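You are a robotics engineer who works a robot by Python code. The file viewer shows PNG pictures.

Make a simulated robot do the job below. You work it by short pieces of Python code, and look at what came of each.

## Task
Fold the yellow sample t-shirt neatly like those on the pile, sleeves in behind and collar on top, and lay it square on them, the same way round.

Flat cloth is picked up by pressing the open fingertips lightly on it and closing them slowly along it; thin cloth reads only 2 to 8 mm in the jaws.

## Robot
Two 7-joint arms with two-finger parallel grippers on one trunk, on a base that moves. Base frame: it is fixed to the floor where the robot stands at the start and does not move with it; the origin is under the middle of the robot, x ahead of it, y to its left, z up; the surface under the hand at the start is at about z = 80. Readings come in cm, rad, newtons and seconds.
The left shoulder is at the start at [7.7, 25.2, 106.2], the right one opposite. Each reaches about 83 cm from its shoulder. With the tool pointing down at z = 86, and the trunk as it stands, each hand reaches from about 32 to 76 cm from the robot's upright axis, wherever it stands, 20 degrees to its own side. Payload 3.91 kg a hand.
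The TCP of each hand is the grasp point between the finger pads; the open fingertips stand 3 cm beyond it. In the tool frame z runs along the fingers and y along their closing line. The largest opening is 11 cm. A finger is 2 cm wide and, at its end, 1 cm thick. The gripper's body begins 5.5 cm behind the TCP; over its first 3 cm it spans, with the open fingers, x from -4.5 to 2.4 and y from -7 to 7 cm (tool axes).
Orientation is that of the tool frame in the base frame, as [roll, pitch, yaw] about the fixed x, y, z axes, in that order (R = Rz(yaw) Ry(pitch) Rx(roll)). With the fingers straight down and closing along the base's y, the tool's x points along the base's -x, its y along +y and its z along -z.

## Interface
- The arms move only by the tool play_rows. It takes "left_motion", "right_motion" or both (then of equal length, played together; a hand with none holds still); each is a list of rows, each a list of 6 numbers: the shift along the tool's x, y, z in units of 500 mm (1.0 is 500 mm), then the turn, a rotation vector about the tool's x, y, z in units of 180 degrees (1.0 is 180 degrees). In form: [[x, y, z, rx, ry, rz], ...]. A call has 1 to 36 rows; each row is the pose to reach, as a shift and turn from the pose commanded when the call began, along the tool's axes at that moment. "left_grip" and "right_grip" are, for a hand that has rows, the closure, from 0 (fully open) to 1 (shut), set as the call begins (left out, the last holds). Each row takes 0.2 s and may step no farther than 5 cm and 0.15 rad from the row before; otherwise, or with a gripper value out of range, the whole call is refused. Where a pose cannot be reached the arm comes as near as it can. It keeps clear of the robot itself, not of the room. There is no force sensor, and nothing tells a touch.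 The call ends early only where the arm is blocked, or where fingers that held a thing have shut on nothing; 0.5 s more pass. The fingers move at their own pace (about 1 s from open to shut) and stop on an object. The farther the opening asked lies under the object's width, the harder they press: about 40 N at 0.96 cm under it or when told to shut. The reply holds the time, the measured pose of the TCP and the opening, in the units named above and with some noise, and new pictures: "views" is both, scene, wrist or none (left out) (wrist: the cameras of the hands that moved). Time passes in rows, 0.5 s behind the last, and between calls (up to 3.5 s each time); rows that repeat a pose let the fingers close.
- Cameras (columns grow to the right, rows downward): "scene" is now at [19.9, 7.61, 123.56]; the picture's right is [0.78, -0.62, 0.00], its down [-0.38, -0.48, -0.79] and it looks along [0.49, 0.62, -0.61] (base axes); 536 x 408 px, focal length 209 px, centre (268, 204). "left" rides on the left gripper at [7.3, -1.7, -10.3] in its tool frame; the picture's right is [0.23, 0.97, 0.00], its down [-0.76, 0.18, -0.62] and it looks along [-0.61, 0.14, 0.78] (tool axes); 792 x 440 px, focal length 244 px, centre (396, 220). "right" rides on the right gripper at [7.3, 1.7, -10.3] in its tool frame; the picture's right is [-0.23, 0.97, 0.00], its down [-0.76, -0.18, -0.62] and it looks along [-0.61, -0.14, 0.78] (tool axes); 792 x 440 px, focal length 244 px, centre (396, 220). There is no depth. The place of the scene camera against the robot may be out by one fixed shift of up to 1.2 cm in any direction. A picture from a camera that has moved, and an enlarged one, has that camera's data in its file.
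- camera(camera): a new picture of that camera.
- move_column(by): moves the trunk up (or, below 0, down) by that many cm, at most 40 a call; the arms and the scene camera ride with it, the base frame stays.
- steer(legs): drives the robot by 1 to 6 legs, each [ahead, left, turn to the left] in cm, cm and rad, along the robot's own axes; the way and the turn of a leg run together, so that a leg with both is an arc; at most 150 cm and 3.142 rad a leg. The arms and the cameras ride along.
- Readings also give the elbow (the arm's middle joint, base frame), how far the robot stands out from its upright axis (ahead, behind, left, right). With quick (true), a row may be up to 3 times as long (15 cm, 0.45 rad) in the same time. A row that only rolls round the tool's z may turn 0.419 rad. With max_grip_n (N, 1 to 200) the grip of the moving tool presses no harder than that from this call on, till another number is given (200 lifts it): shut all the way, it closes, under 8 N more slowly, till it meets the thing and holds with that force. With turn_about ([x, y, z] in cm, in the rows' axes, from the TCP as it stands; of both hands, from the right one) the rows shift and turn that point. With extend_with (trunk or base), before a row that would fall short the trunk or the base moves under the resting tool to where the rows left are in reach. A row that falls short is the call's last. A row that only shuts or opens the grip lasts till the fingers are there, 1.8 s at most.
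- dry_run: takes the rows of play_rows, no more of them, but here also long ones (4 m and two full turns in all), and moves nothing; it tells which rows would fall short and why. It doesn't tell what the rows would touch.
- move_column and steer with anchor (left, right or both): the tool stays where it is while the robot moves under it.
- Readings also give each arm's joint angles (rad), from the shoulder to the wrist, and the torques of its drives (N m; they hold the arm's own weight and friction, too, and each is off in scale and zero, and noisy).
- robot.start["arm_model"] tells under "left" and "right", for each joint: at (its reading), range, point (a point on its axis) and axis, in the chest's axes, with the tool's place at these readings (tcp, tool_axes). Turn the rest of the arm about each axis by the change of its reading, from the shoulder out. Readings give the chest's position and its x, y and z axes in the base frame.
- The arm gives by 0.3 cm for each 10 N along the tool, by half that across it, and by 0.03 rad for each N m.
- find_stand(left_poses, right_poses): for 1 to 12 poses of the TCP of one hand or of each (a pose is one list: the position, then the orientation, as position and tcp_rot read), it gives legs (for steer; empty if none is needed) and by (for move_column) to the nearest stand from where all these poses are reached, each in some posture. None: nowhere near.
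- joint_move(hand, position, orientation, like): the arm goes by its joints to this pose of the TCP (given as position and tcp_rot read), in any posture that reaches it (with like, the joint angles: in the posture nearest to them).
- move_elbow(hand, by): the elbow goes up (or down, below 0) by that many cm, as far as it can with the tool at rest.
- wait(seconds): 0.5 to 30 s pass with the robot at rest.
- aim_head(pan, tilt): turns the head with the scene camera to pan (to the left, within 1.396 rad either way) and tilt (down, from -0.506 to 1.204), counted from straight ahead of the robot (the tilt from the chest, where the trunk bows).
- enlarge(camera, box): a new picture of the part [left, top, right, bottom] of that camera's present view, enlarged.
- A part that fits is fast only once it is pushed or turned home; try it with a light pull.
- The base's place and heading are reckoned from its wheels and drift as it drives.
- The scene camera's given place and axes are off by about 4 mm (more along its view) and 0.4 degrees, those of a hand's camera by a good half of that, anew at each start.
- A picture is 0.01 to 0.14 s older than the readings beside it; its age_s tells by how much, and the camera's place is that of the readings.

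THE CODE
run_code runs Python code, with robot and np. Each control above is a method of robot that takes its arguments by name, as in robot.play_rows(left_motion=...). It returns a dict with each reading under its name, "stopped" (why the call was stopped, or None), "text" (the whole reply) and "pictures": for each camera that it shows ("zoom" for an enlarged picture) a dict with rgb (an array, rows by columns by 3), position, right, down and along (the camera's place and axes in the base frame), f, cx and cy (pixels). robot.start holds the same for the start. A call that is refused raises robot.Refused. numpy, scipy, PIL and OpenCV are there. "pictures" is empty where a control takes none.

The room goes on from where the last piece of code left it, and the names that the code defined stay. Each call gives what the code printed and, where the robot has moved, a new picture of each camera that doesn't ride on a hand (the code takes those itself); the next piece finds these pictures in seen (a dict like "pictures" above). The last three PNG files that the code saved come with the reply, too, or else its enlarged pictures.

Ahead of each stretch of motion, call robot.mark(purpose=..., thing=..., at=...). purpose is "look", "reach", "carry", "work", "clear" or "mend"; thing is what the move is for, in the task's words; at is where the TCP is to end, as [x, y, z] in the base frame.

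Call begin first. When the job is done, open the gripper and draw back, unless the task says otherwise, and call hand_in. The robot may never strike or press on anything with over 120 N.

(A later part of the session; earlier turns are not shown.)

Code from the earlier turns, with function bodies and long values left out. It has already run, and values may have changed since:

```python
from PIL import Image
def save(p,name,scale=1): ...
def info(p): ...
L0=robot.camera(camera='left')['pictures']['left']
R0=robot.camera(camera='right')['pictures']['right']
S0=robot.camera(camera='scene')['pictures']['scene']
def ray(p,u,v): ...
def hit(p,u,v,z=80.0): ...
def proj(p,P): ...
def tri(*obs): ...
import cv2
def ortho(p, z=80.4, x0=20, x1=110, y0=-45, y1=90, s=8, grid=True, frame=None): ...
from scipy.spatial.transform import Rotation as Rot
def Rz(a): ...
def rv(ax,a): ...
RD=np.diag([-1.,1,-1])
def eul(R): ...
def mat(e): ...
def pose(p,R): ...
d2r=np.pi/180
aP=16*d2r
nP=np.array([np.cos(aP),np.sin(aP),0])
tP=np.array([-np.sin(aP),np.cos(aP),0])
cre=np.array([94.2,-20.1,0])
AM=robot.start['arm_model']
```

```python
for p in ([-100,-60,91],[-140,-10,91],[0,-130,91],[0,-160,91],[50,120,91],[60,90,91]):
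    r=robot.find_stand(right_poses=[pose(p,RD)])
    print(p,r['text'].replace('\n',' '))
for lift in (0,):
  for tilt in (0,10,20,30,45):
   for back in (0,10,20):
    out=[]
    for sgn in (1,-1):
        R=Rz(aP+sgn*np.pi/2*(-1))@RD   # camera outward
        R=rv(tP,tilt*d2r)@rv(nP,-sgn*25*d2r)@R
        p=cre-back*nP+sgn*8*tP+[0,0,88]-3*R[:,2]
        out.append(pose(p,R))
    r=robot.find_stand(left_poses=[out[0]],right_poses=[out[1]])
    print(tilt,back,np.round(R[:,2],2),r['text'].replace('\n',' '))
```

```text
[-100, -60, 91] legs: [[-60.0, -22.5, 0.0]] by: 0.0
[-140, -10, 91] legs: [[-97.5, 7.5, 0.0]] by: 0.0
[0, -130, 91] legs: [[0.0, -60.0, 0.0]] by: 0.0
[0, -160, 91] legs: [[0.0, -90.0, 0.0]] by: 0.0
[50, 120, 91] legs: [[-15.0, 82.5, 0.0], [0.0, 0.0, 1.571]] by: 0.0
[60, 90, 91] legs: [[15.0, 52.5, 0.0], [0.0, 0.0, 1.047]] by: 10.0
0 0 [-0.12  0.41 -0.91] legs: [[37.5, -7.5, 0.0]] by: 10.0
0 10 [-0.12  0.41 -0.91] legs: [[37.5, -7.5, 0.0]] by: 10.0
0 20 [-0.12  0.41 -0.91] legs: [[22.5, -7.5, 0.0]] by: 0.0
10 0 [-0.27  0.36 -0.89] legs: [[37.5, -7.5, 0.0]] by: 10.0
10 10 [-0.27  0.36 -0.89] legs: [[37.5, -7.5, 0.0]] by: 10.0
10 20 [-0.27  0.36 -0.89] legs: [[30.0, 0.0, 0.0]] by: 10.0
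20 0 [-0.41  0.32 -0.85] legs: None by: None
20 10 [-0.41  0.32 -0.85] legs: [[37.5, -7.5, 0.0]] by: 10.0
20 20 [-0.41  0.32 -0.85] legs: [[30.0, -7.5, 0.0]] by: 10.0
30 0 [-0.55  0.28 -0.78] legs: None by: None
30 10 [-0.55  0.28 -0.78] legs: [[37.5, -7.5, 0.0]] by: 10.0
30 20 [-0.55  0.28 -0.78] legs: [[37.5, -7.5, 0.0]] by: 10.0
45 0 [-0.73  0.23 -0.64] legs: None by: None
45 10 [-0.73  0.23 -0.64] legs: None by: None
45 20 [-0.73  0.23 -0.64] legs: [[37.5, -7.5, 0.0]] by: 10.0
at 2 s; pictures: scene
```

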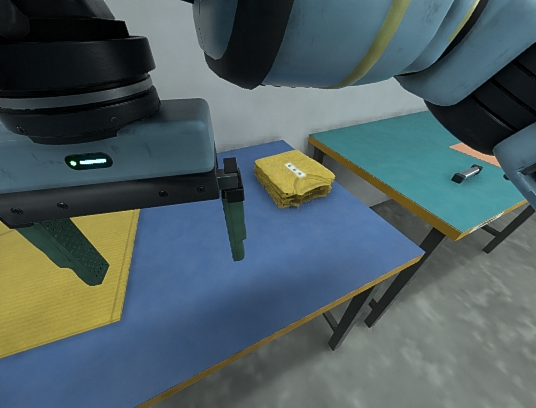

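```python
aS=7.6*d2r; wS=np.array([np.cos(aS),np.sin(aS),0]); lS=np.array([-np.sin(aS),np.cos(aS),0])
hemN=np.array([44.6,23.2,0]); O=hemN+18.65*wS   # hem centre
def SP(w,l,z): return O+w*wS+l*lS+np.array([0,0,z])
for inward in (1,-1):
    Ls=[];Rs=[]
    for w,z,tilt in [(-9.6,80,0),(-6,122,30),(14,100,30),(-6,82,50)]:
        for sgn,l,lst in ((1,46,Ls),(-1,1.6,Rs)):
            R=rv(lS,-tilt*d2r)@Rz(aS+inward*sgn*np.pi/2)@RD
            lst.append(pose(SP(w,l,z)-3*R[:,2],R))
    print(inward,robot.find_stand(left_poses=Ls,right_poses=Rs)['text'].replace('\n',' '))
print(SP(-9.6,46,80),SP(-9.6,1.6,80),SP(-9.6-46,23.8,0))
from scipy.optimize import least_squares
def fk(h,q):
    m=AM[h]; R=np.eye(3); t=np.zeros(3); pts=[]
    for i in range(7):
        p=np.array(m['point'][i]); pts.append(R@p+t)
        Ri=rv(m['axis'][i],q[i]-m['at'][i]); t=R@(p-Ri@p)+t; R=R@Ri
    return R@np.array(m['tcp'])+t,R@np.array(m['tool_axes']).T,np.array(pts)
st=robot.start
C=np.array(st['chest axes']).T; c0=np.array(st['chest position'])
for h in ('left','right'):
    p,R,pts=fk(h,st[h+'_joint angles']); print(C@p+c0,eul(C@R),C@pts[3]+c0)
```

```text
1 legs: [[15.0, 30.0, 0.0]] by: 10.0
-1 legs: [[15.0, 30.0, 0.0]] by: 10.0
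[47.48670669 69.99283518 80.        ] [53.35889041 25.9828652  80.        ] [ 4.8268837  41.90405624  0.        ]
[ 37.89299624  44.89587809 106.43381143] [ 3.13857604 -0.00866446  3.13969992] [  9.18850314  54.9713036  121.33926723]
[ 36.03374196   5.37241946 109.00114476] [ 3.14126887  0.00676226 -3.13536251] [ 38.25374493 -24.27465936 119.72740597]
at 2 s; pictures: scene
```

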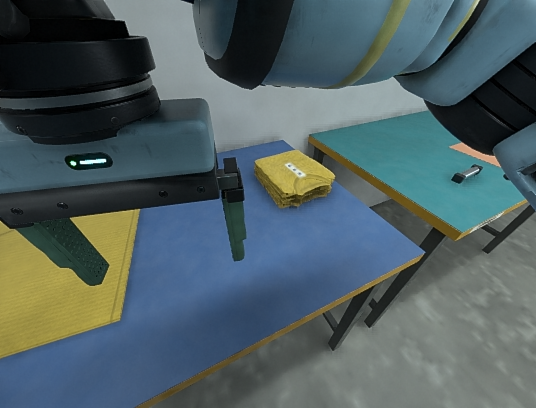

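```python
robot.mark(purpose='reach',thing='yellow sample t-shirt',at=[47.5,70,83])
r=robot.move_column(by=10); print(r['text'])
th=aS; d=np.array([6-0.27,42-0.07]); c,s=np.cos(th/2),np.sin(th/2)
leg=[float(c*d[0]+s*d[1]),float(-s*d[0]+c*d[1]),float(th)]
r=robot.steer(legs=[leg]); print(r['text'])
r=robot.aim_head(pan=0.0,tilt=0.85); print(r['text'])
S2=r['pictures']['scene']; save(S2,'s2.png',2); print(info(S2))
```

```text
time_s: 3.9
left_position: [37.98, 44.87, 116.36]
left_tcp_rot: [3.14, -0.012, 3.14]
left_opening: 11.0
left_joint angles: [0.396, 2.042, 0.271, 1.888, 2.094, -1.642, 0.405]
left_joint torques: [6.14, 16.91, 5.52, -4.5, 0.02, -0.4, 0.2]
left_elbow: [9.01, 54.51, 132.0]
right_position: [36.11, 5.29, 118.92]
right_tcp_rot: [3.14, 0.004, -3.136]
right_opening: 11.0
right_joint angles: [2.231, 0.012, -1.148, 1.641, -1.286, 1.963, -1.41]
right_joint torques: [15.28, -0.51, 8.77, -3.19, 0.2, 0.02, -0.12]
right_elbow: [37.8, -22.9, 125.41]
trunk travel left (down, up): [-42.5, 8.9]
robot x, y, heading: [0.28, 0.07, -0.0]
stands out: [45.0, 28.0, 62.0, 32.0]
chest position: [3.94, 0.02, 117.11]
chest axes: [[0.9122, -0.0001, -0.4098], [0.0, 1.0, -0.0001], [0.4098, 0.0001, 0.9122]]
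head pan, tilt: [-0.201, 0.702]
time_s: 8.2
left_position: [37.62, 91.31, 116.47]
left_tcp_rot: [3.138, -0.009, -3.011]
left_opening: 11.0
left_joint angles: [0.4, 2.04, 0.269, 1.89, 2.093, -1.644, 0.405]
left_joint torques: [5.79, 16.69, 5.46, -4.46, -0.06, -0.29, 0.23]
left_elbow: [7.7, 97.11, 132.0]
right_position: [41.03, 51.85, 119.06]
right_tcp_rot: [3.14, 0.007, -3.004]
right_opening: 11.0
right_joint angles: [2.234, 0.01, -1.148, 1.637, -1.286, 1.963, -1.412]
right_joint torques: [14.78, 0.15, 8.71, -2.74, 0.06, -0.14, -0.16]
right_elbow: [46.5, 24.3, 125.51]
trunk travel left (down, up): [-42.4, 9.0]
robot x, y, heading: [5.85, 42.13, 0.134]
stands out: [45.0, 28.0, 62.0, 32.0]
chest position: [9.85, 42.32, 117.13]
chest axes: [[0.9045, 0.121, -0.409], [-0.1323, 0.9912, 0.0007], [0.4055, 0.0534, 0.9125]]
head pan, tilt: [-0.201, 0.702]
time_s: 9.4
left_position: [37.63, 91.43, 116.42]
left_tcp_rot: [3.138, -0.009, -3.011]
left_opening: 11.0
left_joint angles: [0.4, 2.04, 0.269, 1.89, 2.093, -1.644, 0.405]
left_joint torques: [5.85, 16.2, 5.58, -4.4, -0.05, -0.31, 0.25]
left_elbow: [7.7, 97.11, 132.0]
right_position: [41.04, 51.98, 119.05]
right_tcp_rot: [3.14, 0.005, -3.004]
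right_opening: 11.0
right_joint angles: [2.234, 0.01, -1.148, 1.637, -1.286, 1.963, -1.412]
right_joint torques: [15.03, -0.11, 8.85, -2.87, 0.08, -0.05, -0.18]
right_elbow: [46.5, 24.3, 125.51]
trunk travel left (down, up): [-42.4, 9.0]
robot x, y, heading: [5.85, 42.16, 0.134]
stands out: [45.0, 28.0, 62.0, 32.0]
chest position: [9.85, 42.43, 117.14]
chest axes: [[0.9044, 0.1207, -0.4093], [-0.1323, 0.9912, 0.0], [0.4057, 0.0542, 0.9124]]
head pan, tilt: [0.002, 0.848]
{'position': [24.73, 44.42, 132.63], 'right': [0.1335, -0.991, 0.0], 'down': [-0.7437, -0.1002, -0.661], 'along': [0.6551, 0.0882, -0.7504], 'f': 209.4, 'cx': 268.0, 'cy': 204.0, 'age_s': 0.023, 'rgb': (408, 536, 3)}
at 9 s; pictures: scene, s2.png
```

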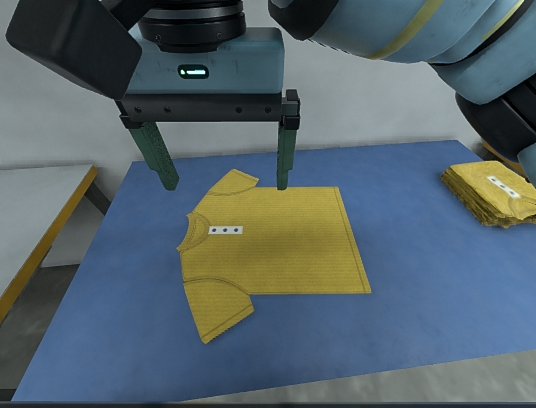

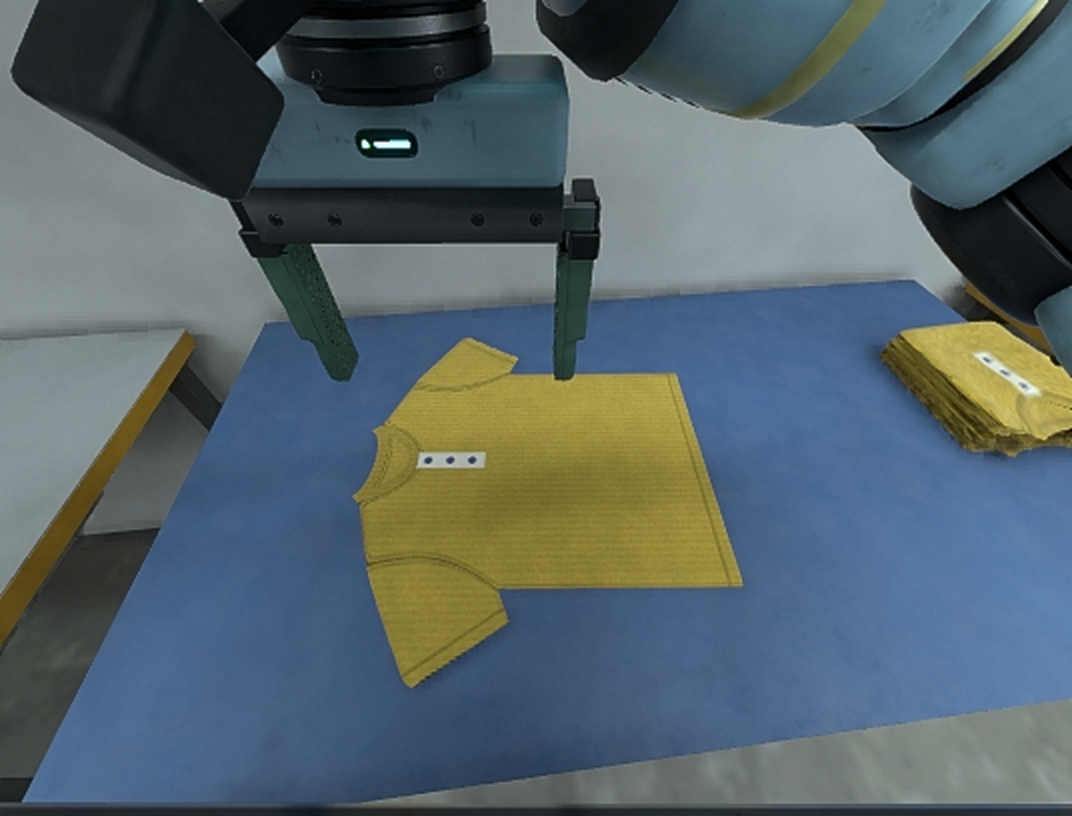

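```python
Z6=robot.enlarge(camera='scene',box=[150,160,400,350])['pictures']['zoom']
R1=robot.camera(camera='right')['pictures']['right']
L1=robot.camera(camera='left')['pictures']['left']
F=(O[:2],aS)
kw=dict(x0=-32,x1=32,y0=-6,y1=56,s=14,frame=F)
Image.fromarray(ortho(Z6,**kw)).save('o1.png')
Image.fromarray(np.hstack([ortho(R1,**kw),ortho(L1,**kw)])).save('o2.png')
Z7=robot.enlarge(camera='scene',box=[165,205,255,275])['pictures']['zoom']; save(Z7,'z7.png',2)
```

```text
at 9 s; pictures: o1.png, o2.png, z7.png
```

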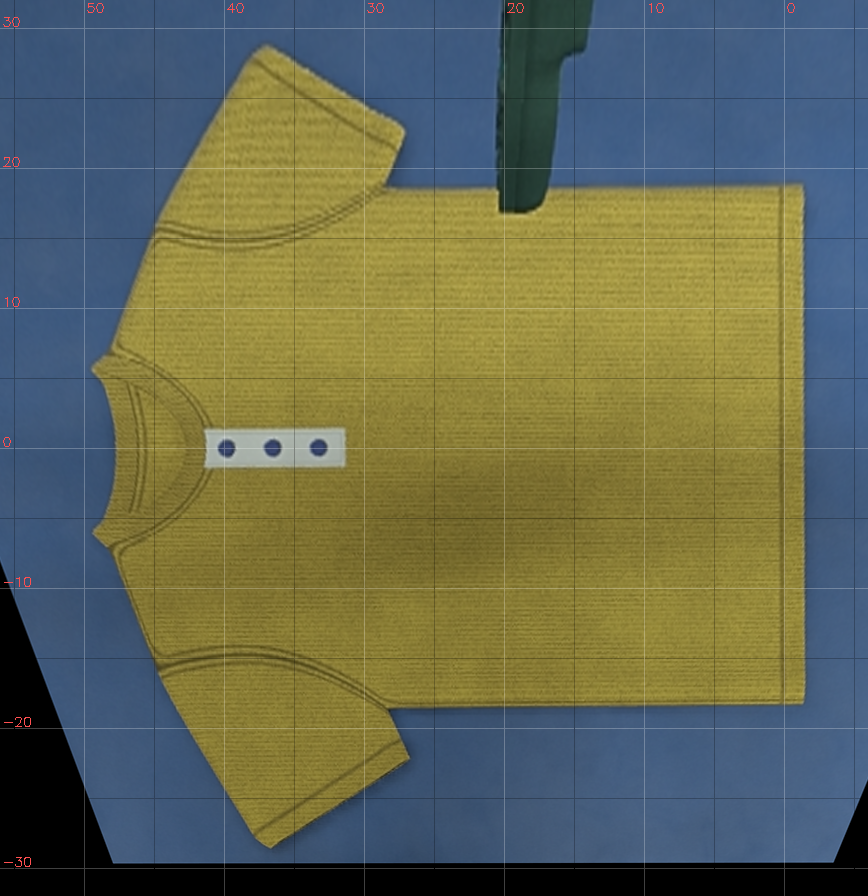

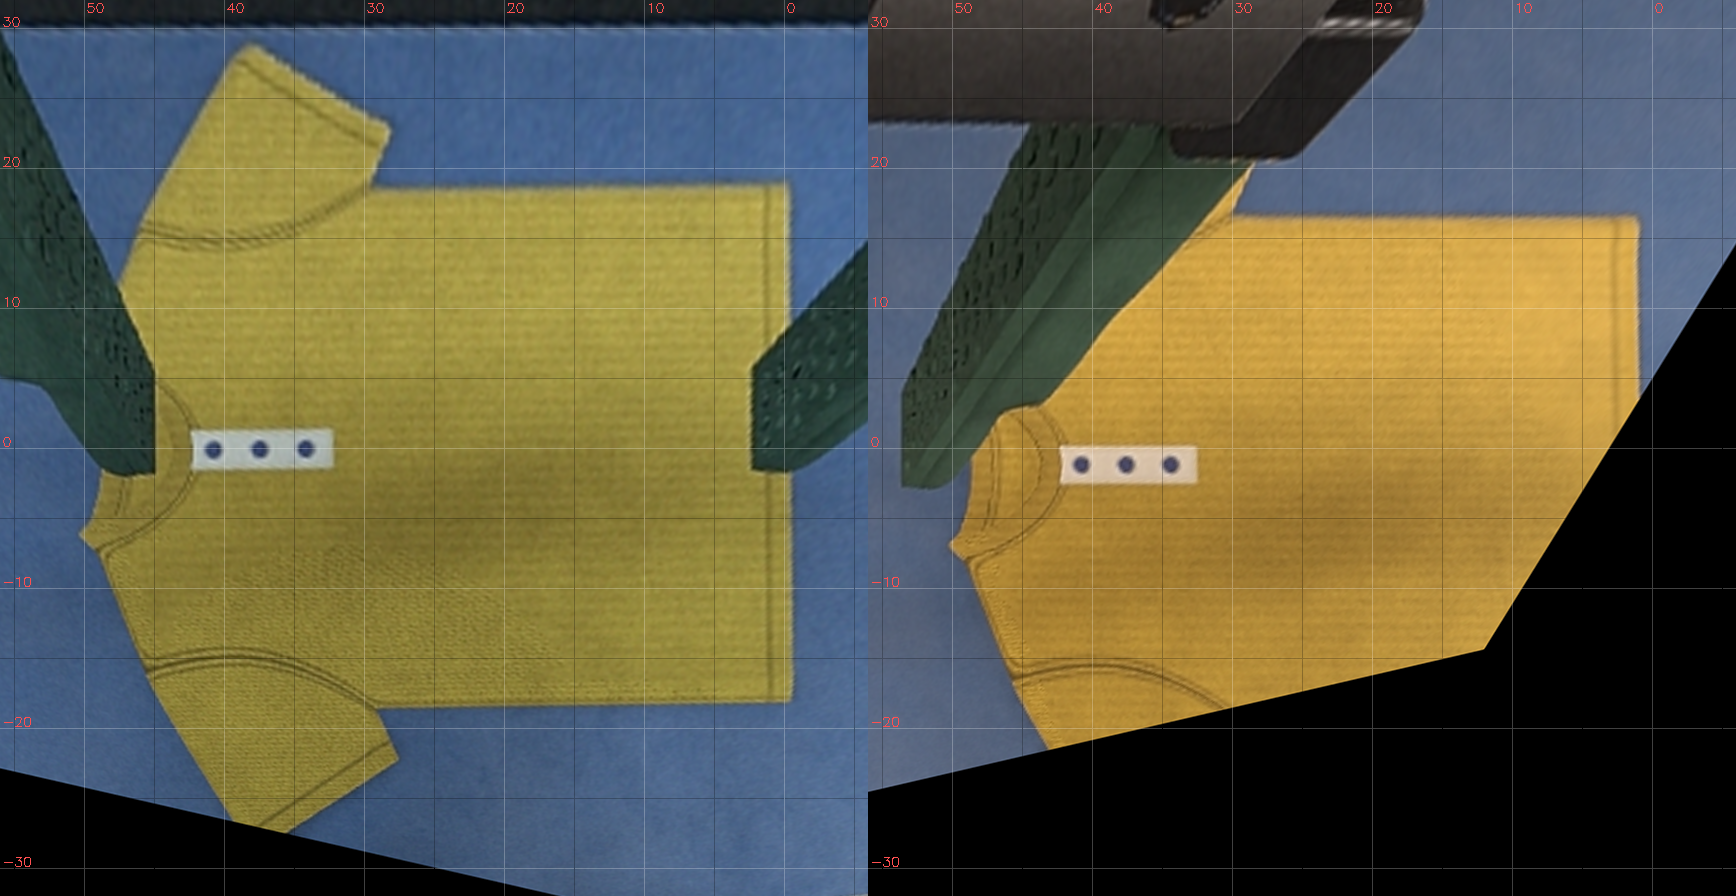

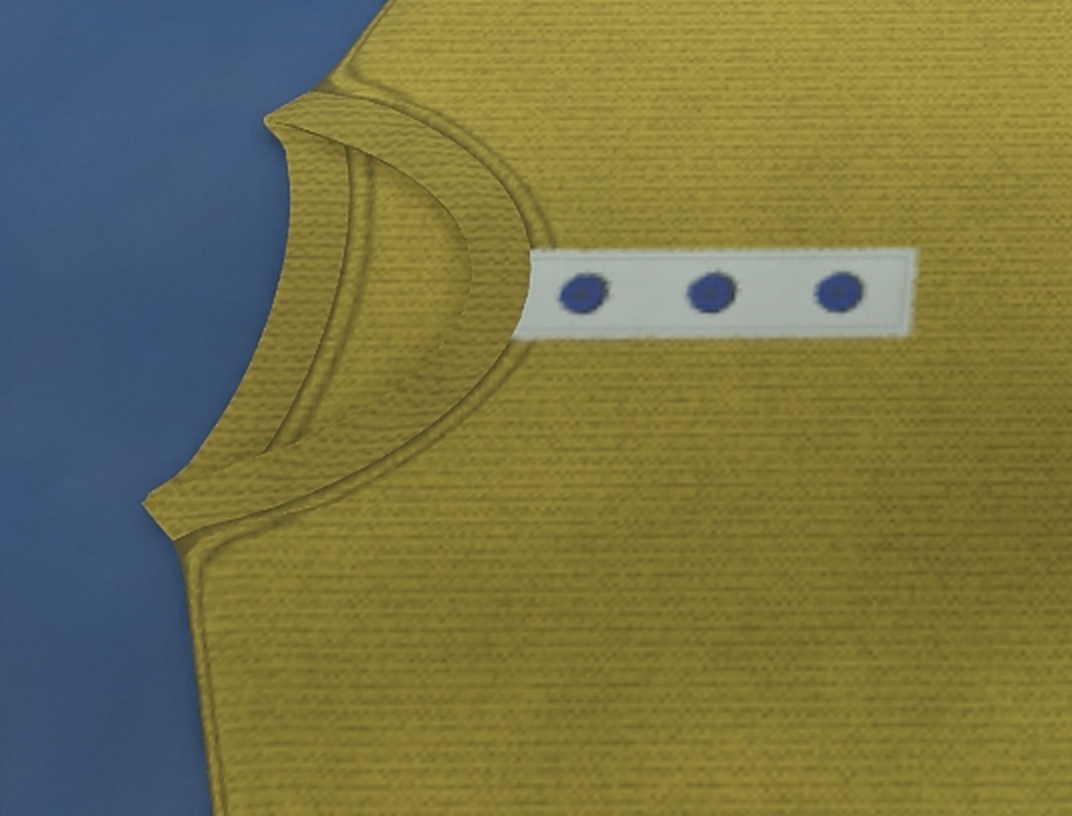

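```python
from scipy.spatial.transform import Slerp
from scipy.interpolate import PchipInterpolator, CubicSpline
CMD={}
def sync(r):
    for h in ('left','right'): CMD[h]=(np.array(r[h+'_position'],float),mat(r[h+'_tcp_rot']))
sync(r); LAST=r
def rows_of(h,poses,base=None):
    p0,R0=base or CMD[h]
    return [[float(x) for x in np.r_[R0.T@(p-p0)/50, Rot.from_matrix(R0.T@R).as_rotvec()/np.pi]] for p,R in poses]
def tip(p,R): return p+3*R[:,2]
def tcp(t,R): return (np.array(t,float)-3*R[:,2],R)
def ease(n,a=0.25,b=0.25):
    t=(np.arange(n*20)+.5)/(n*20); v=np.minimum(1,np.minimum(t/a if a else 1,(1-t)/b if b else 1)); v=np.sin(v*np.pi/2)
    s=np.cumsum(v); return (s/s[-1])[19::20]
def path(h,way,n,a=0.25,b=0.25,knots=None,start=None):
    # way: list of (fingertip position,R); smooth through them from the commanded pose
    p0,R0=start or CMD[h]
    T=np.array([tip(p0,R0)]+[w[0] for w in way]); Rs=[R0]+[w[1] for w in way]
    if knots is None:
        k=np.r_[0,np.cumsum(np.linalg.norm(np.diff(T,axis=0),axis=1)+1e-3)]; k/=k[-1]
    else: k=np.array(knots,float)
    fp=PchipInterpolator(k,T); 
    fr=PchipInterpolator(k,np.array([Rot.from_matrix(R0.T@R).as_rotvec() for R in Rs]))
    return [tcp(fp(s),R0@Rot.from_rotvec(fr(s)).as_matrix()) for s in np.clip(ease(n,a,b),0,1)]
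def steps(h,ps):
    q=[CMD[h]]+ps
    return round(max(np.linalg.norm(a[0]-b[0]) for a,b in zip(q,q[1:])),2),round(max(Rot.from_matrix(a[1].T@b[1]).magnitude() for a,b in zip(q,q[1:])),3)
def brief(r):
    print('t',r['time_s'],'stopped',r['stopped'])
    for h in ('left','right'):
        p=np.array(r[h+'_position']);R=mat(r[h+'_tcp_rot']); t=tip(p,R)-O
        print(h,'tip wlz',np.round([t@wS,t@lS,t[2]],2),'err',np.round(p-CMD[h][0],2),'rot err',round(Rot.from_matrix(R.T@CMD[h][1]).magnitude(),3),'open',r[h+'_opening'],'\n   q',r[h+'_joint angles'],'tau',r[h+'_joint torques'],'elbow',r[h+'_elbow'])
def play(L=None,R=None,lg=None,rg=None,**kw):
    global LAST
    a={}
    if L: a['left_motion']=rows_of('left',L)
    if R: a['right_motion']=rows_of('right',R)
    if lg is not None: a['left_grip']=float(lg)
    if rg is not None: a['right_grip']=float(rg)
    r=robot.play_rows(**a,**kw); LAST=r
    if L: CMD['left']=L[-1]
    if R: CMD['right']=R[-1]
    if r['stopped']: print(r['text'])
    return r
def dry(L=None,R=None):
    a={}
    if L: a['left_motion']=rows_of('left',L)
    if R: a['right_motion']=rows_of('right',R)
    print(robot.dry_run(**a)['text'])
def RH(h,tilt=0):
    return rv(lS,-tilt*d2r)@Rz(aS+(-1 if h=='left' else 1)*np.pi/2)@RD
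print(RH('left').round(2),RH('right',30).round(2))
lL,lR=45.2,0.9
key=[(-9.6,88,0),(-9.6,80,0),(-7,100,15),(-8,122,30),(12,100,30),(0,90,40),(-8,82,55)]
dry([tcp(SP(w,lL,z),RH('left',t)) for w,z,t in key],[tcp(SP(w,lR,z),RH('right',t)) for w,z,t in key])
```

```text
[[-0.13  0.99  0.  ]
 [ 0.99  0.13  0.  ]
 [ 0.    0.   -1.  ]] [[ 0.13 -0.86  0.5 ]
 [-0.99 -0.11  0.07]
 [-0.   -0.5  -0.87]]
right hand would fall short: row 1, 2, 3, 4, 5, 6, 7 (row 1: joint 7 at its end (1 is at the shoulder); short by 9.7 cm and 0.367 rad; another posture of the arm reaches the last pose; with extend_with the robot looks for a place from which the rows are in reach)
at 9 s; pictures: scene
```

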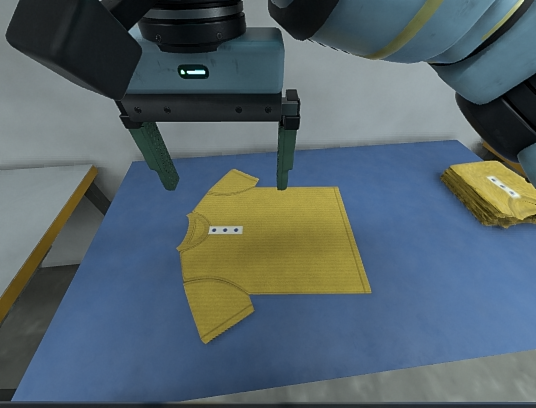

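```python
def chest(r): return np.array(r['chest position']),np.array(r['chest axes']).T
def ik(h,p,R,q0,ch,wreg=0.02):
    c0,C=ch; pc=C.T@(p-c0); Rc=C.T@R; lim=np.array(AM[h]['range']); q0=np.clip(q0,lim[:,0]+1e-3,lim[:,1]-1e-3)
    def f(q):
        pp,RR,_=fk(h,q); return np.r_[(pp-pc)/10,Rot.from_matrix(Rc.T@RR).as_rotvec()*2,wreg*(q-q0)]
    s=least_squares(f,q0,bounds=(lim[:,0],lim[:,1])); e=f(s.x)
    return s.x,np.linalg.norm(e[:3])*10,np.linalg.norm(e[3:6])/2,C@fk(h,s.x)[2][3]+c0
def track(h,ps,q0,ch,every=4):
    q=np.array(q0)
    for i,(p,R) in enumerate(ps):
        q,e1,e2,el=ik(h,p,R,q,ch)
        if i%every==0 or i==len(ps)-1: print(i,q.round(2),round(e1,2),round(e2,3),el.round(0))
    return q
ch=chest(LAST)
PL=path('left',[(SP(-9.6,lL,88),RH('left'))],16)
PR=path('right',[(SP(-9.6,lR,88),RH('right'))],16)
qL=track('left',PL,LAST['left_joint angles'],ch)
qR=track('right',PR,LAST['right_joint angles'],ch)
for sg in ([1,1,-1,1,-1,1,-1],[1,1,-1,1,-1,-1,-1],[1,1,1,1,1,1,1],[1,1,-1,1,-1,-1,1]):
    print(sg,[np.round(x,2) for x in ik('right',*PR[-1],qL*np.array(sg),ch)])
PR2=path('right',[(SP(-9.6,lR,88),RH('left'))],16)
track('right',PR2,LAST['right_joint angles'],ch)
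dry(R=PR)
dry(R=[tcp(SP(-9.6,lR,95),Rz(aS)@RD),PR[-1]])
```

```text
0 [ 0.39  2.04  0.28  1.9   2.09 -1.63  0.39] 0.0 0.0 [  8.  97. 132.]
4 [ 0.14  2.09  0.39  2.04  2.04 -1.41  0.18] 0.0 0.0 [ 12.  97. 132.]
8 [-0.2   2.24  0.53  2.1   1.95 -1.15 -0.08] 0.0 0.0 [ 20.  95. 133.]
12 [-0.51  2.46  0.64  2.05  1.84 -0.95 -0.34] 0.0 0.0 [ 29.  90. 130.]
15 [-0.62  2.55  0.68  2.    1.79 -0.9  -0.45] 0.0 0.0 [ 32.  88. 129.]
0 [ 2.22  0.02 -1.15  1.65 -1.29  1.96 -1.44] 0.0 0.0 [ 47.  24. 125.]
4 [ 2.03  0.25 -1.17  1.89 -1.4   1.94 -1.89] 0.0 0.0 [ 48.  16. 119.]
8 [ 1.84  0.54 -1.22  2.04 -1.57  1.87 -2.57] 0.0 0.0 [ 46.   7. 113.]
12 [ 2.51  0.62 -2.3   2.16 -1.57  1.03 -3.  ] 1.61 0.163 [ 43.   4. 129.]
15 [ 2.57  0.53 -2.57  2.2  -1.79  0.8  -3.  ] 2.51 0.253 [ 43.   6. 130.]
[1, 1, -1, 1, -1, 1, -1] [array([-0.57,  2.57,  0.59,  2.  , -1.3 ,  0.84,  2.65]), np.float64(0.01), np.float64(0.0), array([ 42.47,   4.5 , 130.02])]
[1, 1, -1, 1, -1, -1, -1] [array([-0.57,  2.57,  0.59,  2.  , -1.3 ,  0.84,  2.65]), np.float64(0.01), np.float64(0.0), array([ 42.47,   4.5 , 130.01])]
[1, 1, 1, 1, 1, 1, 1] [array([-0.61,  2.52,  0.66,  2.  ,  1.79, -0.9 , -0.47]), np.float64(0.0), np.float64(0.0), array([ 42.5 ,   3.21, 128.58])]
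[1, 1, -1, 1, -1, -1, 1] [array([-0.57,  2.57,  0.59,  2.  , -1.3 ,  0.84,  2.65]), np.float64(0.01), np.float64(0.0), array([ 42.47,   4.5 , 130.01])]
0 [ 2.23  0.03 -1.15  1.65 -1.29  1.96 -1.39] 0.0 0.0 [ 47.  24. 125.]
4 [ 2.09  0.28 -1.24  1.89 -1.36  1.88 -1.05] 0.0 0.0 [ 48.  16. 121.]
8 [ 1.94  0.56 -1.34  2.04 -1.52  1.78 -0.76] 0.0 0.0 [ 46.   6. 115.]
12 [ 1.78  0.81 -1.41  2.04 -1.7   1.64 -0.54] 0.0 0.0 [ 42.  -1. 112.]
15 [ 1.72  0.88 -1.43  2.   -1.76  1.58 -0.46] 0.0 0.0 [ 41.  -3. 110.]
right hand would fall short: row 12, 13, 14, 15, 16 (row 12: joint 7 at its end (1 is at the shoulder); short by 1.7 cm and 0.07 rad; another posture of the arm reaches the last pose; with extend_with the robot looks for a place from which the rows are in reach)
right hand would fall short: row 2 (row 2: joint 7 at its end (1 is at the shoulder); short by 2.5 cm and 0.576 rad; another posture of the arm reaches the last pose; with extend_with the robot looks for a place from which the rows are in reach)
at 9 s; pictures: scene
```

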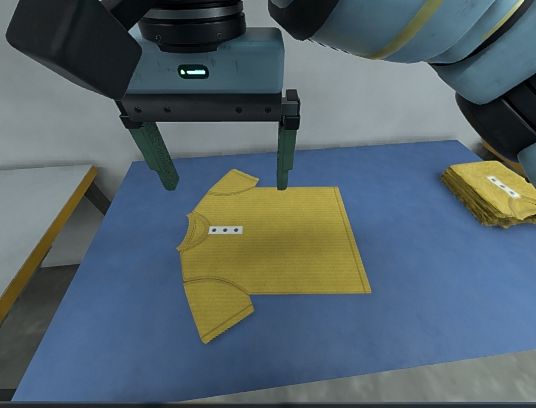

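```python
def RH(h,tilt=0):
    return rv(lS,-tilt*d2r)@Rz(aS-np.pi/2)@RD
key=[(-9.6,88,0),(-9.6,80,0),(-7,100,15),(-8,122,30),(12,100,30),(0,90,40),(-8,82,55)]
KL=[tcp(SP(w,lL,z),RH('left',t)) for w,z,t in key];KR=[tcp(SP(w,lR,z),RH('right',t)) for w,z,t in key]
dry(KL,KR)
track('left',KL,qL,ch,1); track('right',KR,[1.72,0.88,-1.43,2.,-1.76,1.58,-0.46],ch,1)
PL=path('left',[(SP(-9.6,lL,85),RH('left'))],16)
PR=path('right',[(SP(-9.6,lR,85),RH('right'))],16)
print(steps('left',PL),steps('right',PR)); dry(PL,PR)
```

```text
right hand would fall short: row 7 (row 7: joint 5 at its end (1 is at the shoulder); short by 6.1 cm and 0.157 rad; another posture of the arm reaches the last pose; with extend_with the robot looks for a place from which the rows are in reach)
0 [-0.62  2.55  0.68  2.    1.79 -0.9  -0.45] 0.0 0.0 [ 32.  88. 129.]
1 [-0.85  2.57  0.69  1.91  1.6  -0.83 -0.36] 0.0 0.0 [ 34.  88. 123.]
2 [-0.4   2.42  0.82  2.12  1.69 -1.04 -0.35] 0.0 0.0 [ 26.  91. 133.]
3 [-0.02  2.36  1.04  2.03  1.91 -1.32 -0.48] 0.0 0.0 [ 18.  91. 139.]
4 [-0.72  2.57  1.    1.55  1.49 -0.95 -0.55] 0.0 0.0 [ 33.  87. 127.]
5 [-0.95  2.32  1.02  2.14  0.69 -1.09  0.09] 0.0 0.0 [ 30.  93. 120.]
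6 [-1.15  2.44  0.68  2.3  -0.05 -1.41  0.64] 0.0 0.0 [ 32.  91. 114.]
0 [ 1.72  0.88 -1.43  2.   -1.76  1.58 -0.46] 0.0 0.0 [ 41.  -3. 110.]
1 [ 1.59  0.85 -1.51  1.92 -1.9   1.44 -0.49] 0.0 0.0 [ 40.  -2. 107.]
2 [ 1.91  0.92 -1.31  2.13 -1.76  1.66 -0.4 ] 0.0 0.0 [ 41.  -4. 115.]
3 [ 2.31  0.84 -1.1   2.04 -1.56  1.91 -0.4 ] 0.0 0.0 [ 40.  -2. 125.]
4 [ 1.93  0.68 -1.39  1.55 -2.02  1.36 -0.69] 0.0 0.0 [ 45.   3. 115.]
5 [ 1.64  0.94 -1.47  2.14 -2.52  1.3  -0.26] 0.0 0.0 [ 39.  -4. 109.]
6 [ 2.18  0.51 -2.57  2.29 -2.86  1.39  0.78] 1.48 0.17 [ 47.   7. 119.]
(np.float64(2.86), 0.12) (np.float64(3.27), 0.12)
every row is in reach
at 9 s; pictures: scene
```

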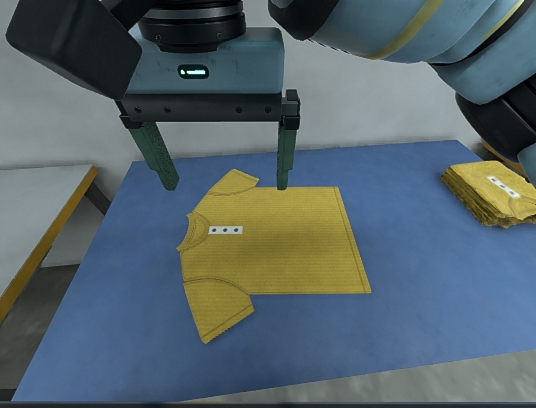

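```python
qN=np.array([1.72,0.88,-1.43,2.0,1.38,-1.58,-0.46])
def RH(h,tilt=0):
    return rv(lS,-tilt*d2r)@Rz(aS+(-1 if h=='left' else 1)*np.pi/2)@RD
KL=[tcp(SP(w,lL,z),RH('left',t)) for w,z,t in key];KR=[tcp(SP(w,lR,z),RH('right',t)) for w,z,t in key]
track('left',KL,qN,ch,1); track('right',KR,qN,ch,1)
def chest_at(x,y,th,bow=0.4226,cx=3.7,cz=117.1):
    return np.array([x,y,0])+Rz(th)@np.array([cx,0,cz]), Rz(th)@rv([0,1,0],bow)
for stand in [(37.8,-7.4,0),(35,-7.4,0),(33,-12,0),(33,-10,-0.15)]:
  print('stand',stand)
  for tilt,side in [(0,0),(0,20),(25,20),(40,20),(40,35)]:
    for h,sgn in (('left',1),('right',-1)):
        R=rv(tP,tilt*d2r)@rv(nP,-sgn*side*d2r)@Rz(aP-sgn*np.pi/2)@RD
        q,e1,e2,el=ik(h,*tcp(cre+sgn*8*tP+[0,0,88],R),qN,chest_at(*stand))
        print(' ',tilt,side,h,q.round(2),round(e1,1),round(e2,2))
```

```text
0 [ 1.72  0.85 -1.43  2.    1.38 -1.58 -0.44] 0.0 0.0 [ 29.  94. 110.]
1 [ 1.59  0.82 -1.51  1.91  1.24 -1.45 -0.46] 0.0 0.0 [ 28.  93. 107.]
2 [ 1.91  0.88 -1.31  2.12  1.38 -1.67 -0.37] 0.0 0.0 [ 28.  94. 115.]
3 [ 2.31  0.81 -1.11  2.03  1.58 -1.91 -0.38] 0.0 0.0 [ 29.  93. 125.]
4 [ 1.93  0.66 -1.4   1.55  1.11 -1.37 -0.67] 0.0 0.0 [ 34.  89. 115.]
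5 [ 1.65  0.9  -1.48  2.14  0.62 -1.33 -0.24] 0.0 0.0 [ 27.  95. 109.]
6 [ 1.31  0.96 -1.66  2.3  -0.15 -1.35  0.09] 0.0 0.0 [ 21.  95. 103.]
0 [ 1.72  0.88 -1.43  2.    1.38 -1.58 -0.46] 0.0 0.0 [ 41.  -3. 110.]
1 [ 1.59  0.85 -1.51  1.92  1.24 -1.44 -0.49] 0.0 0.0 [ 40.  -2. 107.]
2 [ 1.91  0.92 -1.31  2.13  1.39 -1.67 -0.4 ] 0.0 0.0 [ 41.  -4. 115.]
3 [ 2.31  0.84 -1.1   2.04  1.58 -1.91 -0.4 ] 0.0 0.0 [ 40.  -2. 125.]
4 [ 1.93  0.68 -1.39  1.55  1.12 -1.36 -0.69] 0.0 0.0 [ 45.   3. 115.]
5 [ 1.64  0.94 -1.47  2.14  0.63 -1.3  -0.26] 0.0 0.0 [ 39.  -4. 109.]
6 [ 1.29  1.   -1.64  2.31 -0.15 -1.31  0.08] 0.0 0.0 [ 34.  -6. 103.]
stand (37.8, -7.4, 0)
  0 0 left [ 1.8  -0.03 -1.45  1.11  1.34 -1.59 -0.17] 0.0 0.0
  0 0 right [ 1.8   0.55 -1.44  1.35  1.4  -1.56 -1.06] 0.0 0.0
  0 20 left [ 1.68  0.21 -1.36  1.42  1.29 -1.32 -0.13] 0.0 0.0
  0 20 right [ 1.69  0.61 -1.26  1.23  1.63 -1.5  -1.28] 0.0 0.0
  25 20 left [ 1.67  0.09 -1.25  0.97  1.68 -1.49 -0.41] 0.0 0.0
  25 20 right [ 1.8   0.14 -1.29  0.3   1.59 -1.92 -1.58] 0.1 0.0
  40 20 left [ 1.69 -0.1  -1.15  0.47  1.78 -1.69 -0.62] 0.0 0.0
  40 20 right [ 1.83  0.08 -1.55  0.19  1.8  -2.01 -1.55] 2.8 0.12
  40 35 left [ 1.55  0.14 -1.11  0.92  1.87 -1.42 -0.46] 0.0 0.0
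  40 35 right [ 1.78  0.16 -1.36  0.19  1.87 -2.01 -1.49] 3.0 0.13
stand (35, -7.4, 0)
  0 0 left [ 1.81 -0.09 -1.45  0.92  1.35 -1.57 -0.29] 0.0 0.0
  0 0 right [ 1.81  0.48 -1.44  1.19  1.4  -1.55 -1.15] 0.0 0.0
  0 20 left [ 1.71  0.17 -1.36  1.28  1.33 -1.3  -0.23] 0.0 0.0
  0 20 right [ 1.71  0.52 -1.26  1.04  1.62 -1.52 -1.37] 0.0 0.0
  25 20 left [ 1.71 -0.02 -1.23  0.71  1.67 -1.52 -0.55] 0.0 0.0
  25 20 right [ 1.83  0.09 -1.3   0.19  1.56 -1.87 -1.64] 1.5 0.07
  40 20 left [ 1.76 -0.21 -1.12  0.19  1.74 -1.68 -0.77] 1.1 0.05
  40 20 right [ 1.82  0.08 -1.34  0.19  1.59 -1.97 -1.55] 4.4 0.19
  40 35 left [ 1.61  0.03 -1.08  0.64  1.86 -1.49 -0.6 ] 0.0 0.0
  40 35 right [ 1.78  0.15 -1.21  0.19  1.72 -1.96 -1.48] 4.5 0.2
stand (33, -12, 0)
  0 0 left [ 1.82  0.01 -1.44  0.96  1.35 -1.57 -0.36] 0.0 0.0
  0 0 right [ 1.83  0.32 -1.44  1.01  1.4  -1.55 -1.17] 0.0 0.0
  0 20 left [ 1.71  0.25 -1.34  1.27  1.37 -1.3  -0.33] 0.0 0.0
  0 20 right [ 1.74  0.37 -1.26  0.88  1.6  -1.52 -1.38] 0.0 0.0
  25 20 left [ 1.72  0.03 -1.21  0.65  1.68 -1.57 -0.65] 0.0 0.0
  25 20 right [ 1.84  0.02 -1.29  0.19  1.58 -1.8  -1.57] 2.7 0.12
  40 20 left [ 1.76 -0.14 -1.12  0.19  1.74 -1.72 -0.83] 1.5 0.07
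  40 20 right [ 1.83  0.02 -1.32  0.19  1.6  -1.91 -1.48] 5.5 0.25
  40 35 left [ 1.65  0.03 -1.05  0.47  1.86 -1.58 -0.73] 0.0 0.0
  40 35 right [ 1.79  0.09 -1.19  0.19  1.73 -1.89 -1.41] 5.5 0.25
stand (33, -10, -0.15)
  0 0 left [ 1.8   0.22 -1.43  1.17  1.36 -1.58 -0.21] 0.0 0.0
  0 0 right [ 1.85  0.04 -1.45  0.66  1.39 -1.53 -1.38] 0.0 0.0
  0 20 left [ 1.68  0.44 -1.32  1.45  1.34 -1.3  -0.19] 0.0 0.0
  0 20 right [ 1.83 -0.01 -1.26  0.32  1.57 -1.55 -1.7 ] 0.1 0.0
  25 20 left [ 1.67  0.3  -1.21  0.98  1.72 -1.5  -0.46] 0.0 0.0
  25 20 right [ 1.85 -0.1  -1.32  0.19  1.56 -1.73 -1.6 ] 4.6 0.22
  40 20 left [ 1.7   0.1  -1.12  0.47  1.8  -1.72 -0.67] 0.0 0.0
  40 20 right [ 1.84 -0.11 -1.36  0.19  1.59 -1.83 -1.51] 7.5 0.34
  40 35 left [ 1.55  0.34 -1.07  0.9   1.92 -1.46 -0.52] 0.0 0.0
  40 35 right [ 1.81 -0.03 -1.22  0.19  1.72 -1.82 -1.43] 7.5 0.34
at 9 s; pictures: none, as the robot has not moved
```

```python
pre={'left':tcp(SP(-9.6,lL,90),RH('left')),'right':tcp(SP(-9.6,lR,90),RH('right'))}
qG={}
for h in pre:
    qG[h]=ik(h,*pre[h],qN,ch)[0]; q0=np.array(LAST[h+'_joint angles'])
    print(h,qG[h].round(2))
    for s in np.linspace(0,1,11):
        p,R,pts=fk(h,q0+(qG[h]-q0)*s); print('  ',(ch[1]@p+ch[0]).round(0),(ch[1]@R[:,2]).round(2),(ch[1]@pts[3]+ch[0]).round(0))
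```

```text
left [ 1.75  0.85 -1.41  2.01  1.42 -1.62 -0.43]
   [ 38.  91. 116.] [-0.01  0.   -1.  ] [  8.  97. 132.]
   [ 36.  94. 113.] [ 0.   -0.05 -1.  ] [  6.  99. 128.]
   [ 36.  95. 109.] [ 0.01 -0.12 -0.99] [  5. 100. 124.]
   [ 36.  94. 105.] [ 0.   -0.17 -0.98] [  5. 101. 120.]
   [ 37.  93. 101.] [-0.01 -0.22 -0.98] [  7. 101. 116.]
   [39. 90. 98.] [-0.02 -0.25 -0.97] [  9. 101. 113.]
   [41. 86. 96.] [-0.04 -0.25 -0.97] [ 13. 100. 111.]
   [43. 82. 94.] [-0.06 -0.23 -0.97] [ 17.  99. 109.]
   [45. 77. 93.] [-0.06 -0.18 -0.98] [ 21.  98. 109.]
   [46. 73. 93.] [-0.04 -0.1  -0.99] [ 25.  96. 109.]
   [48. 69. 93.] [ 0. -0. -1.] [ 29.  94. 111.]
right [ 1.75  0.88 -1.41  2.01  1.42 -1.61 -0.46]
   [ 41.  52. 119.] [ 0.01  0.   -1.  ] [ 46.  24. 125.]
   [ 37.  54. 119.] [-0.36  0.25 -0.9 ] [ 47.  22. 124.]
   [ 34.  56. 122.] [-0.63  0.48 -0.61] [ 48.  19. 122.]
   [ 36.  58. 127.] [-0.68  0.69 -0.22] [ 48.  16. 120.]
   [ 41.  58. 131.] [-0.5   0.86  0.11] [ 48.  13. 119.]
   [ 50.  58. 131.] [-0.13  0.95  0.27] [ 48.  10. 117.]
   [ 58.  55. 127.] [0.28 0.94 0.18] [ 47.   7. 116.]
   [ 65.  49. 118.] [ 0.56  0.82 -0.13] [ 46.   5. 114.]
   [ 66.  42. 107.] [ 0.61  0.59 -0.53] [ 44.   2. 113.]
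   [61. 34. 98.] [ 0.39  0.3  -0.87] [ 43.  -0. 112.]
   [53. 25. 93.] [ 0. -0. -1.] [ 41.  -3. 111.]
at 9 s; pictures: none, as the robot has not moved
```

```python
robot.mark(purpose='reach',thing='yellow sample t-shirt, shoulder at the near fold line',at=[float(x) for x in SP(-9.6,lL,83)])
p,R=pre['left']
r=robot.joint_move(hand='left',position=[float(x) for x in p],orientation=[float(x) for x in eul(R)],like=[float(x) for x in qG['left']]); CMD['left']=pre['left']; print(r['stopped'])
robot.mark(purpose='reach',thing='yellow sample t-shirt, hem at the near fold line',at=[float(x) for x in SP(-9.6,lR,83)])
p,R=pre['right']
r=robot.joint_move(hand='right',position=[float(x) for x in p],orientation=[float(x) for x in eul(R)],like=[float(x) for x in qG['right']]); CMD['right']=pre['right']; LAST=r
brief(r); print(r['chest position'],r['robot x, y, heading'])
L2=robot.camera(camera='left')['pictures']['left']; R2=robot.camera(camera='right')['pictures']['right']
Image.fromarray(np.vstack([L2['rgb'],R2['rgb']])).save('h.png')
Image.fromarray(np.hstack([ortho(L2,x0=-30,x1=10,y0=25,y1=55,s=20,frame=F),ortho(R2,x0=-30,x1=10,y0=-8,y1=22,s=20,frame=F)])).save('o2.png')
```

```text
None
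t 19.0 stopped None
left tip wlz [-9.59 45.25 90.01] err [-0.    0.05  0.01] rot err 0.004 open 11.0 
   q [1.754, 0.85, -1.412, 2.007, 1.419, -1.616, -0.428] tau [11.22, 1.95, 5.98, -0.56, -0.02, -0.31, 0.26] elbow [28.69, 93.59, 111.01]
right tip wlz [-9.6   0.93 89.97] err [-0.    0.03 -0.03] rot err 0.002 open 11.0 
   q [1.756, 0.881, -1.417, 2.011, 1.422, -1.607, -0.459] tau [14.35, 0.11, 9.39, -0.01, 0.04, -0.01, -0.19] elbow [40.9, -2.91, 111.3]
[9.87, 42.44, 117.11] [5.85, 42.16, 0.134]
at 19 s; pictures: scene, h.png, o2.png
```

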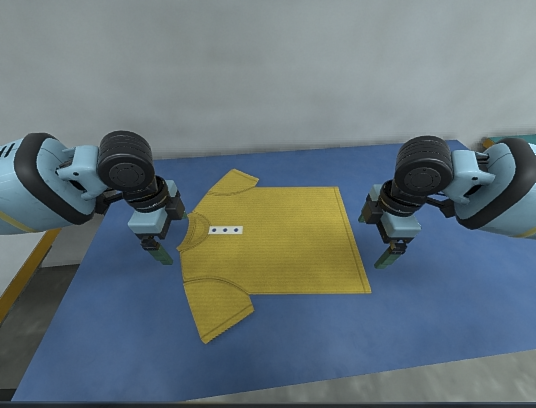

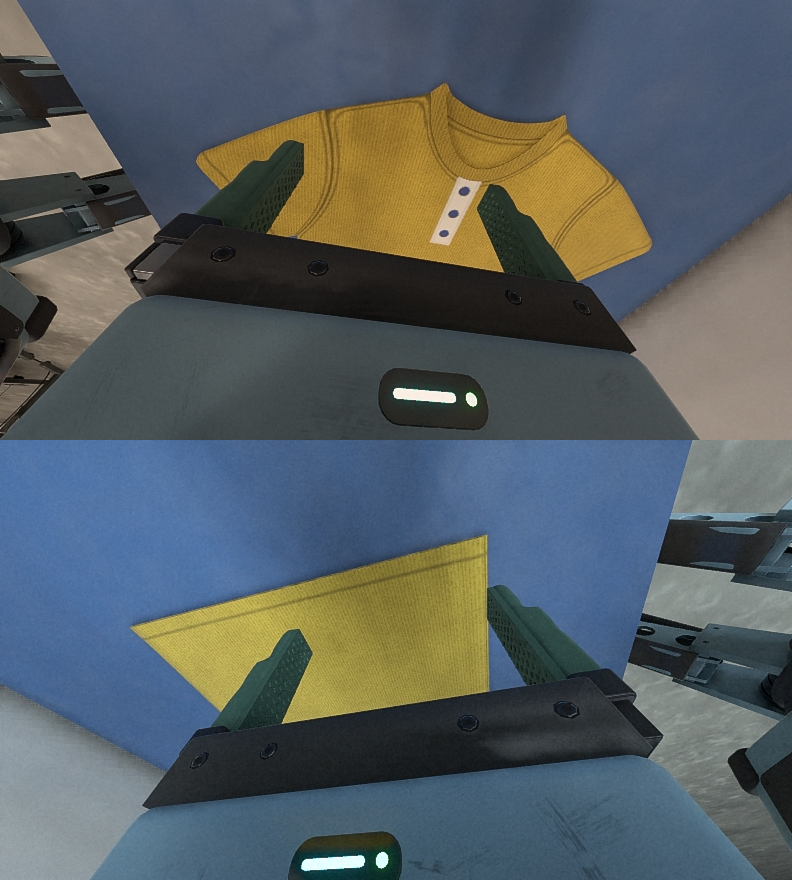

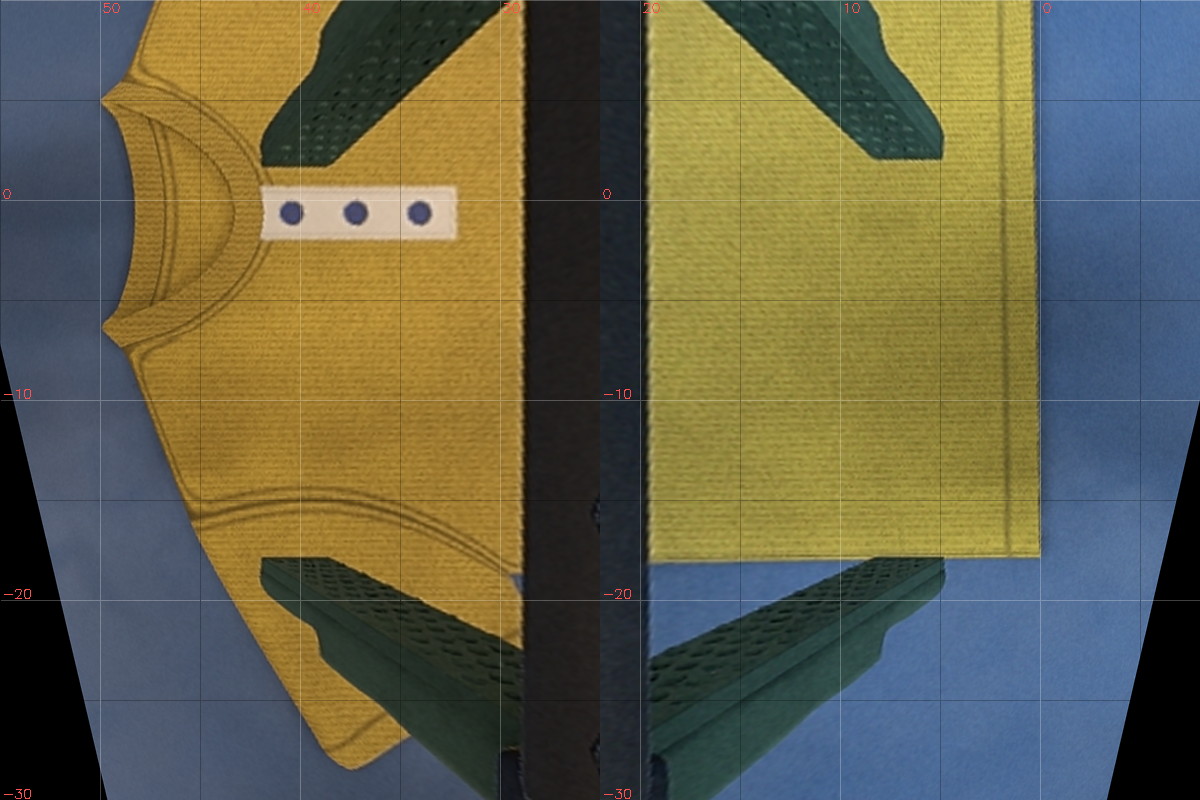

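```python
def blobs(p,approx):
    # refine centres of the blue buttons
    out=[]
    im=p['rgb'].astype(float)
    for P in approx:
        u,v=proj(p,P); 
        rad=max(2,int(p['f']*1.1/np.linalg.norm(P-np.array(p['position']))))
        for it in range(6):
            ui,vi=int(u),int(v); w=im[vi-rad:vi+rad+1,ui-rad:ui+rad+1]
            m=np.clip(w[...,2]-w[...,0]-5,0,None)
            yy,xx=np.mgrid[vi-rad:vi+rad+1,ui-rad:ui+rad+1]
            u=(m*(xx+.5)).sum()/m.sum(); v=(m*(yy+.5)).sum()/m.sum()
        out.append((u,v))
    return out
def wl(P): P=np.array(P)-O; return np.round([P@wS,P@lS,P[2]],2)
bL2=blobs(L2,[SP(-0.65,l,80.4) for l in (40.4,37.2,34.05)])
bL1=blobs(L1,[SP(-1.2,l,80.4) for l in (40.8,37.6,34.4)])
bR1=blobs(R1,[SP(-0.1,l,80.4) for l in (40.8,37.5,34.2)])
bS=blobs(Z6,[SP(0,l,80.4) for l in (39.8,36.5,33.2)])
for i in range(3):
    for nm,obs in dict(L12=[(L1,*bL1[i]),(L2,*bL2[i])],L2S=[(Z6,*bS[i]),(L2,*bL2[i])],L2R1=[(R1,*bR1[i]),(L2,*bL2[i])]).items():
        X,e=tri(*obs); print(i,nm,wl(X),e)
X,e=tri((R2,487,95),(R1,*proj(R1,SP(-18.1,-0.6,80.4)))); print(wl(X),e)
X,e=tri((R2,131,188),(R1,*proj(R1,SP(19.0,-0.4,80.4)))); print(wl(X),e)
print(wl(hit(R2,487,95,80.4)),wl(hit(R2,131,188,80.4)))
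```

```text
0 L12 [ 5.95 32.79 65.94] [array([0.4, 0.5]), array([-0.7,  0.2])]
0 L2S [-6.000e-02  4.007e+01  7.991e+01] [array([-0.6,  2.3]), array([2.3, 1.8])]
0 L2R1 [-0.67 40.73 80.99] [array([-0.1, -1. ]), array([1.8, 1. ])]
1 L12 [-0.2  36.5  78.93] [array([-0.8,  1. ]), array([-1.3, -1.7])]
1 L2S [-3.000e-02  3.676e+01  7.991e+01] [array([-0.5,  2.4]), array([2.2, 1.7])]
1 L2R1 [-0.59 37.51 80.88] [array([-0.1, -1.1]), array([1.8, 1. ])]
2 L12 [-1.3  34.91 81.23] [array([-0.4,  1.3]), array([-1.8, -1.4])]
2 L2S [-2.000e-02  3.345e+01  7.989e+01] [array([-0.5,  2.5]), array([2.2, 1.7])]
2 L2R1 [-0.51 34.24 80.75] [array([-0.1, -1.2]), array([1.8, 1. ])]
[-17.94  -0.2   80.81] [array([ 3., -2.]), array([1.4, 1. ])]
[18.    0.33 81.62] [array([ 1.1, -0.2]), array([-0. ,  0.3])]
[-1.782e+01  2.000e-02  8.040e+01] [19.78  0.68 80.4 ]
at 19 s; pictures: none, as the robot has not moved
```

```python
wL,lL,wR,lR=-10.7,45.0,-9.7,1.1
robot.mark(purpose='reach',thing='yellow sample t-shirt, near fold line at shoulder and hem',at=[float(x) for x in SP(wL,lL,83)])
PL=path('left',[(SP(wL,lL,84),RH('left')),(SP(wL,lL,80.5),RH('left'))],8,0.25,0.6)
PR=path('right',[(SP(wR,lR,84),RH('right')),(SP(wR,lR,80.5),RH('right'))],8,0.25,0.6)
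r=play(PL,PR,0.5,0.5,views='wrist'); brief(r)
def hands(name='h.png',r=None,box=(250,40,550,260)):
    global HL,HR,ZL,ZR
    HL=robot.camera(camera='left')['pictures']['left']; HR=robot.camera(camera='right')['pictures']['right']
    ZL=robot.enlarge(camera='left',box=list(box))['pictures']['zoom']; ZR=robot.enlarge(camera='right',box=list(box))['pictures']['zoom']
    Image.fromarray(np.vstack([np.hstack([HL['rgb'],HR['rgb']]),np.hstack([ZL['rgb'],ZR['rgb']])])).save(name)
hands()
```

```text
t 20.9 stopped None
left tip wlz [-10.7   44.98  80.48] err [ 0.   -0.02 -0.02] rot err 0.002 open 5.46 
   q [1.597, 0.831, -1.517, 1.958, 1.234, -1.452, -0.429] tau [11.03, 2.87, 5.79, 0.1, -0.07, -0.23, 0.24] elbow [27.89, 93.0, 107.09]
right tip wlz [-9.67  1.17 80.59] err [0.01 0.08 0.09] rot err 0.003 open 5.46 
   q [1.59, 0.846, -1.494, 1.927, 1.241, -1.454, -0.482] tau [13.63, 0.74, 8.28, 0.74, 0.08, -0.04, -0.14] elbow [40.3, -2.1, 107.09]
at 21 s; pictures: scene, h.png
```

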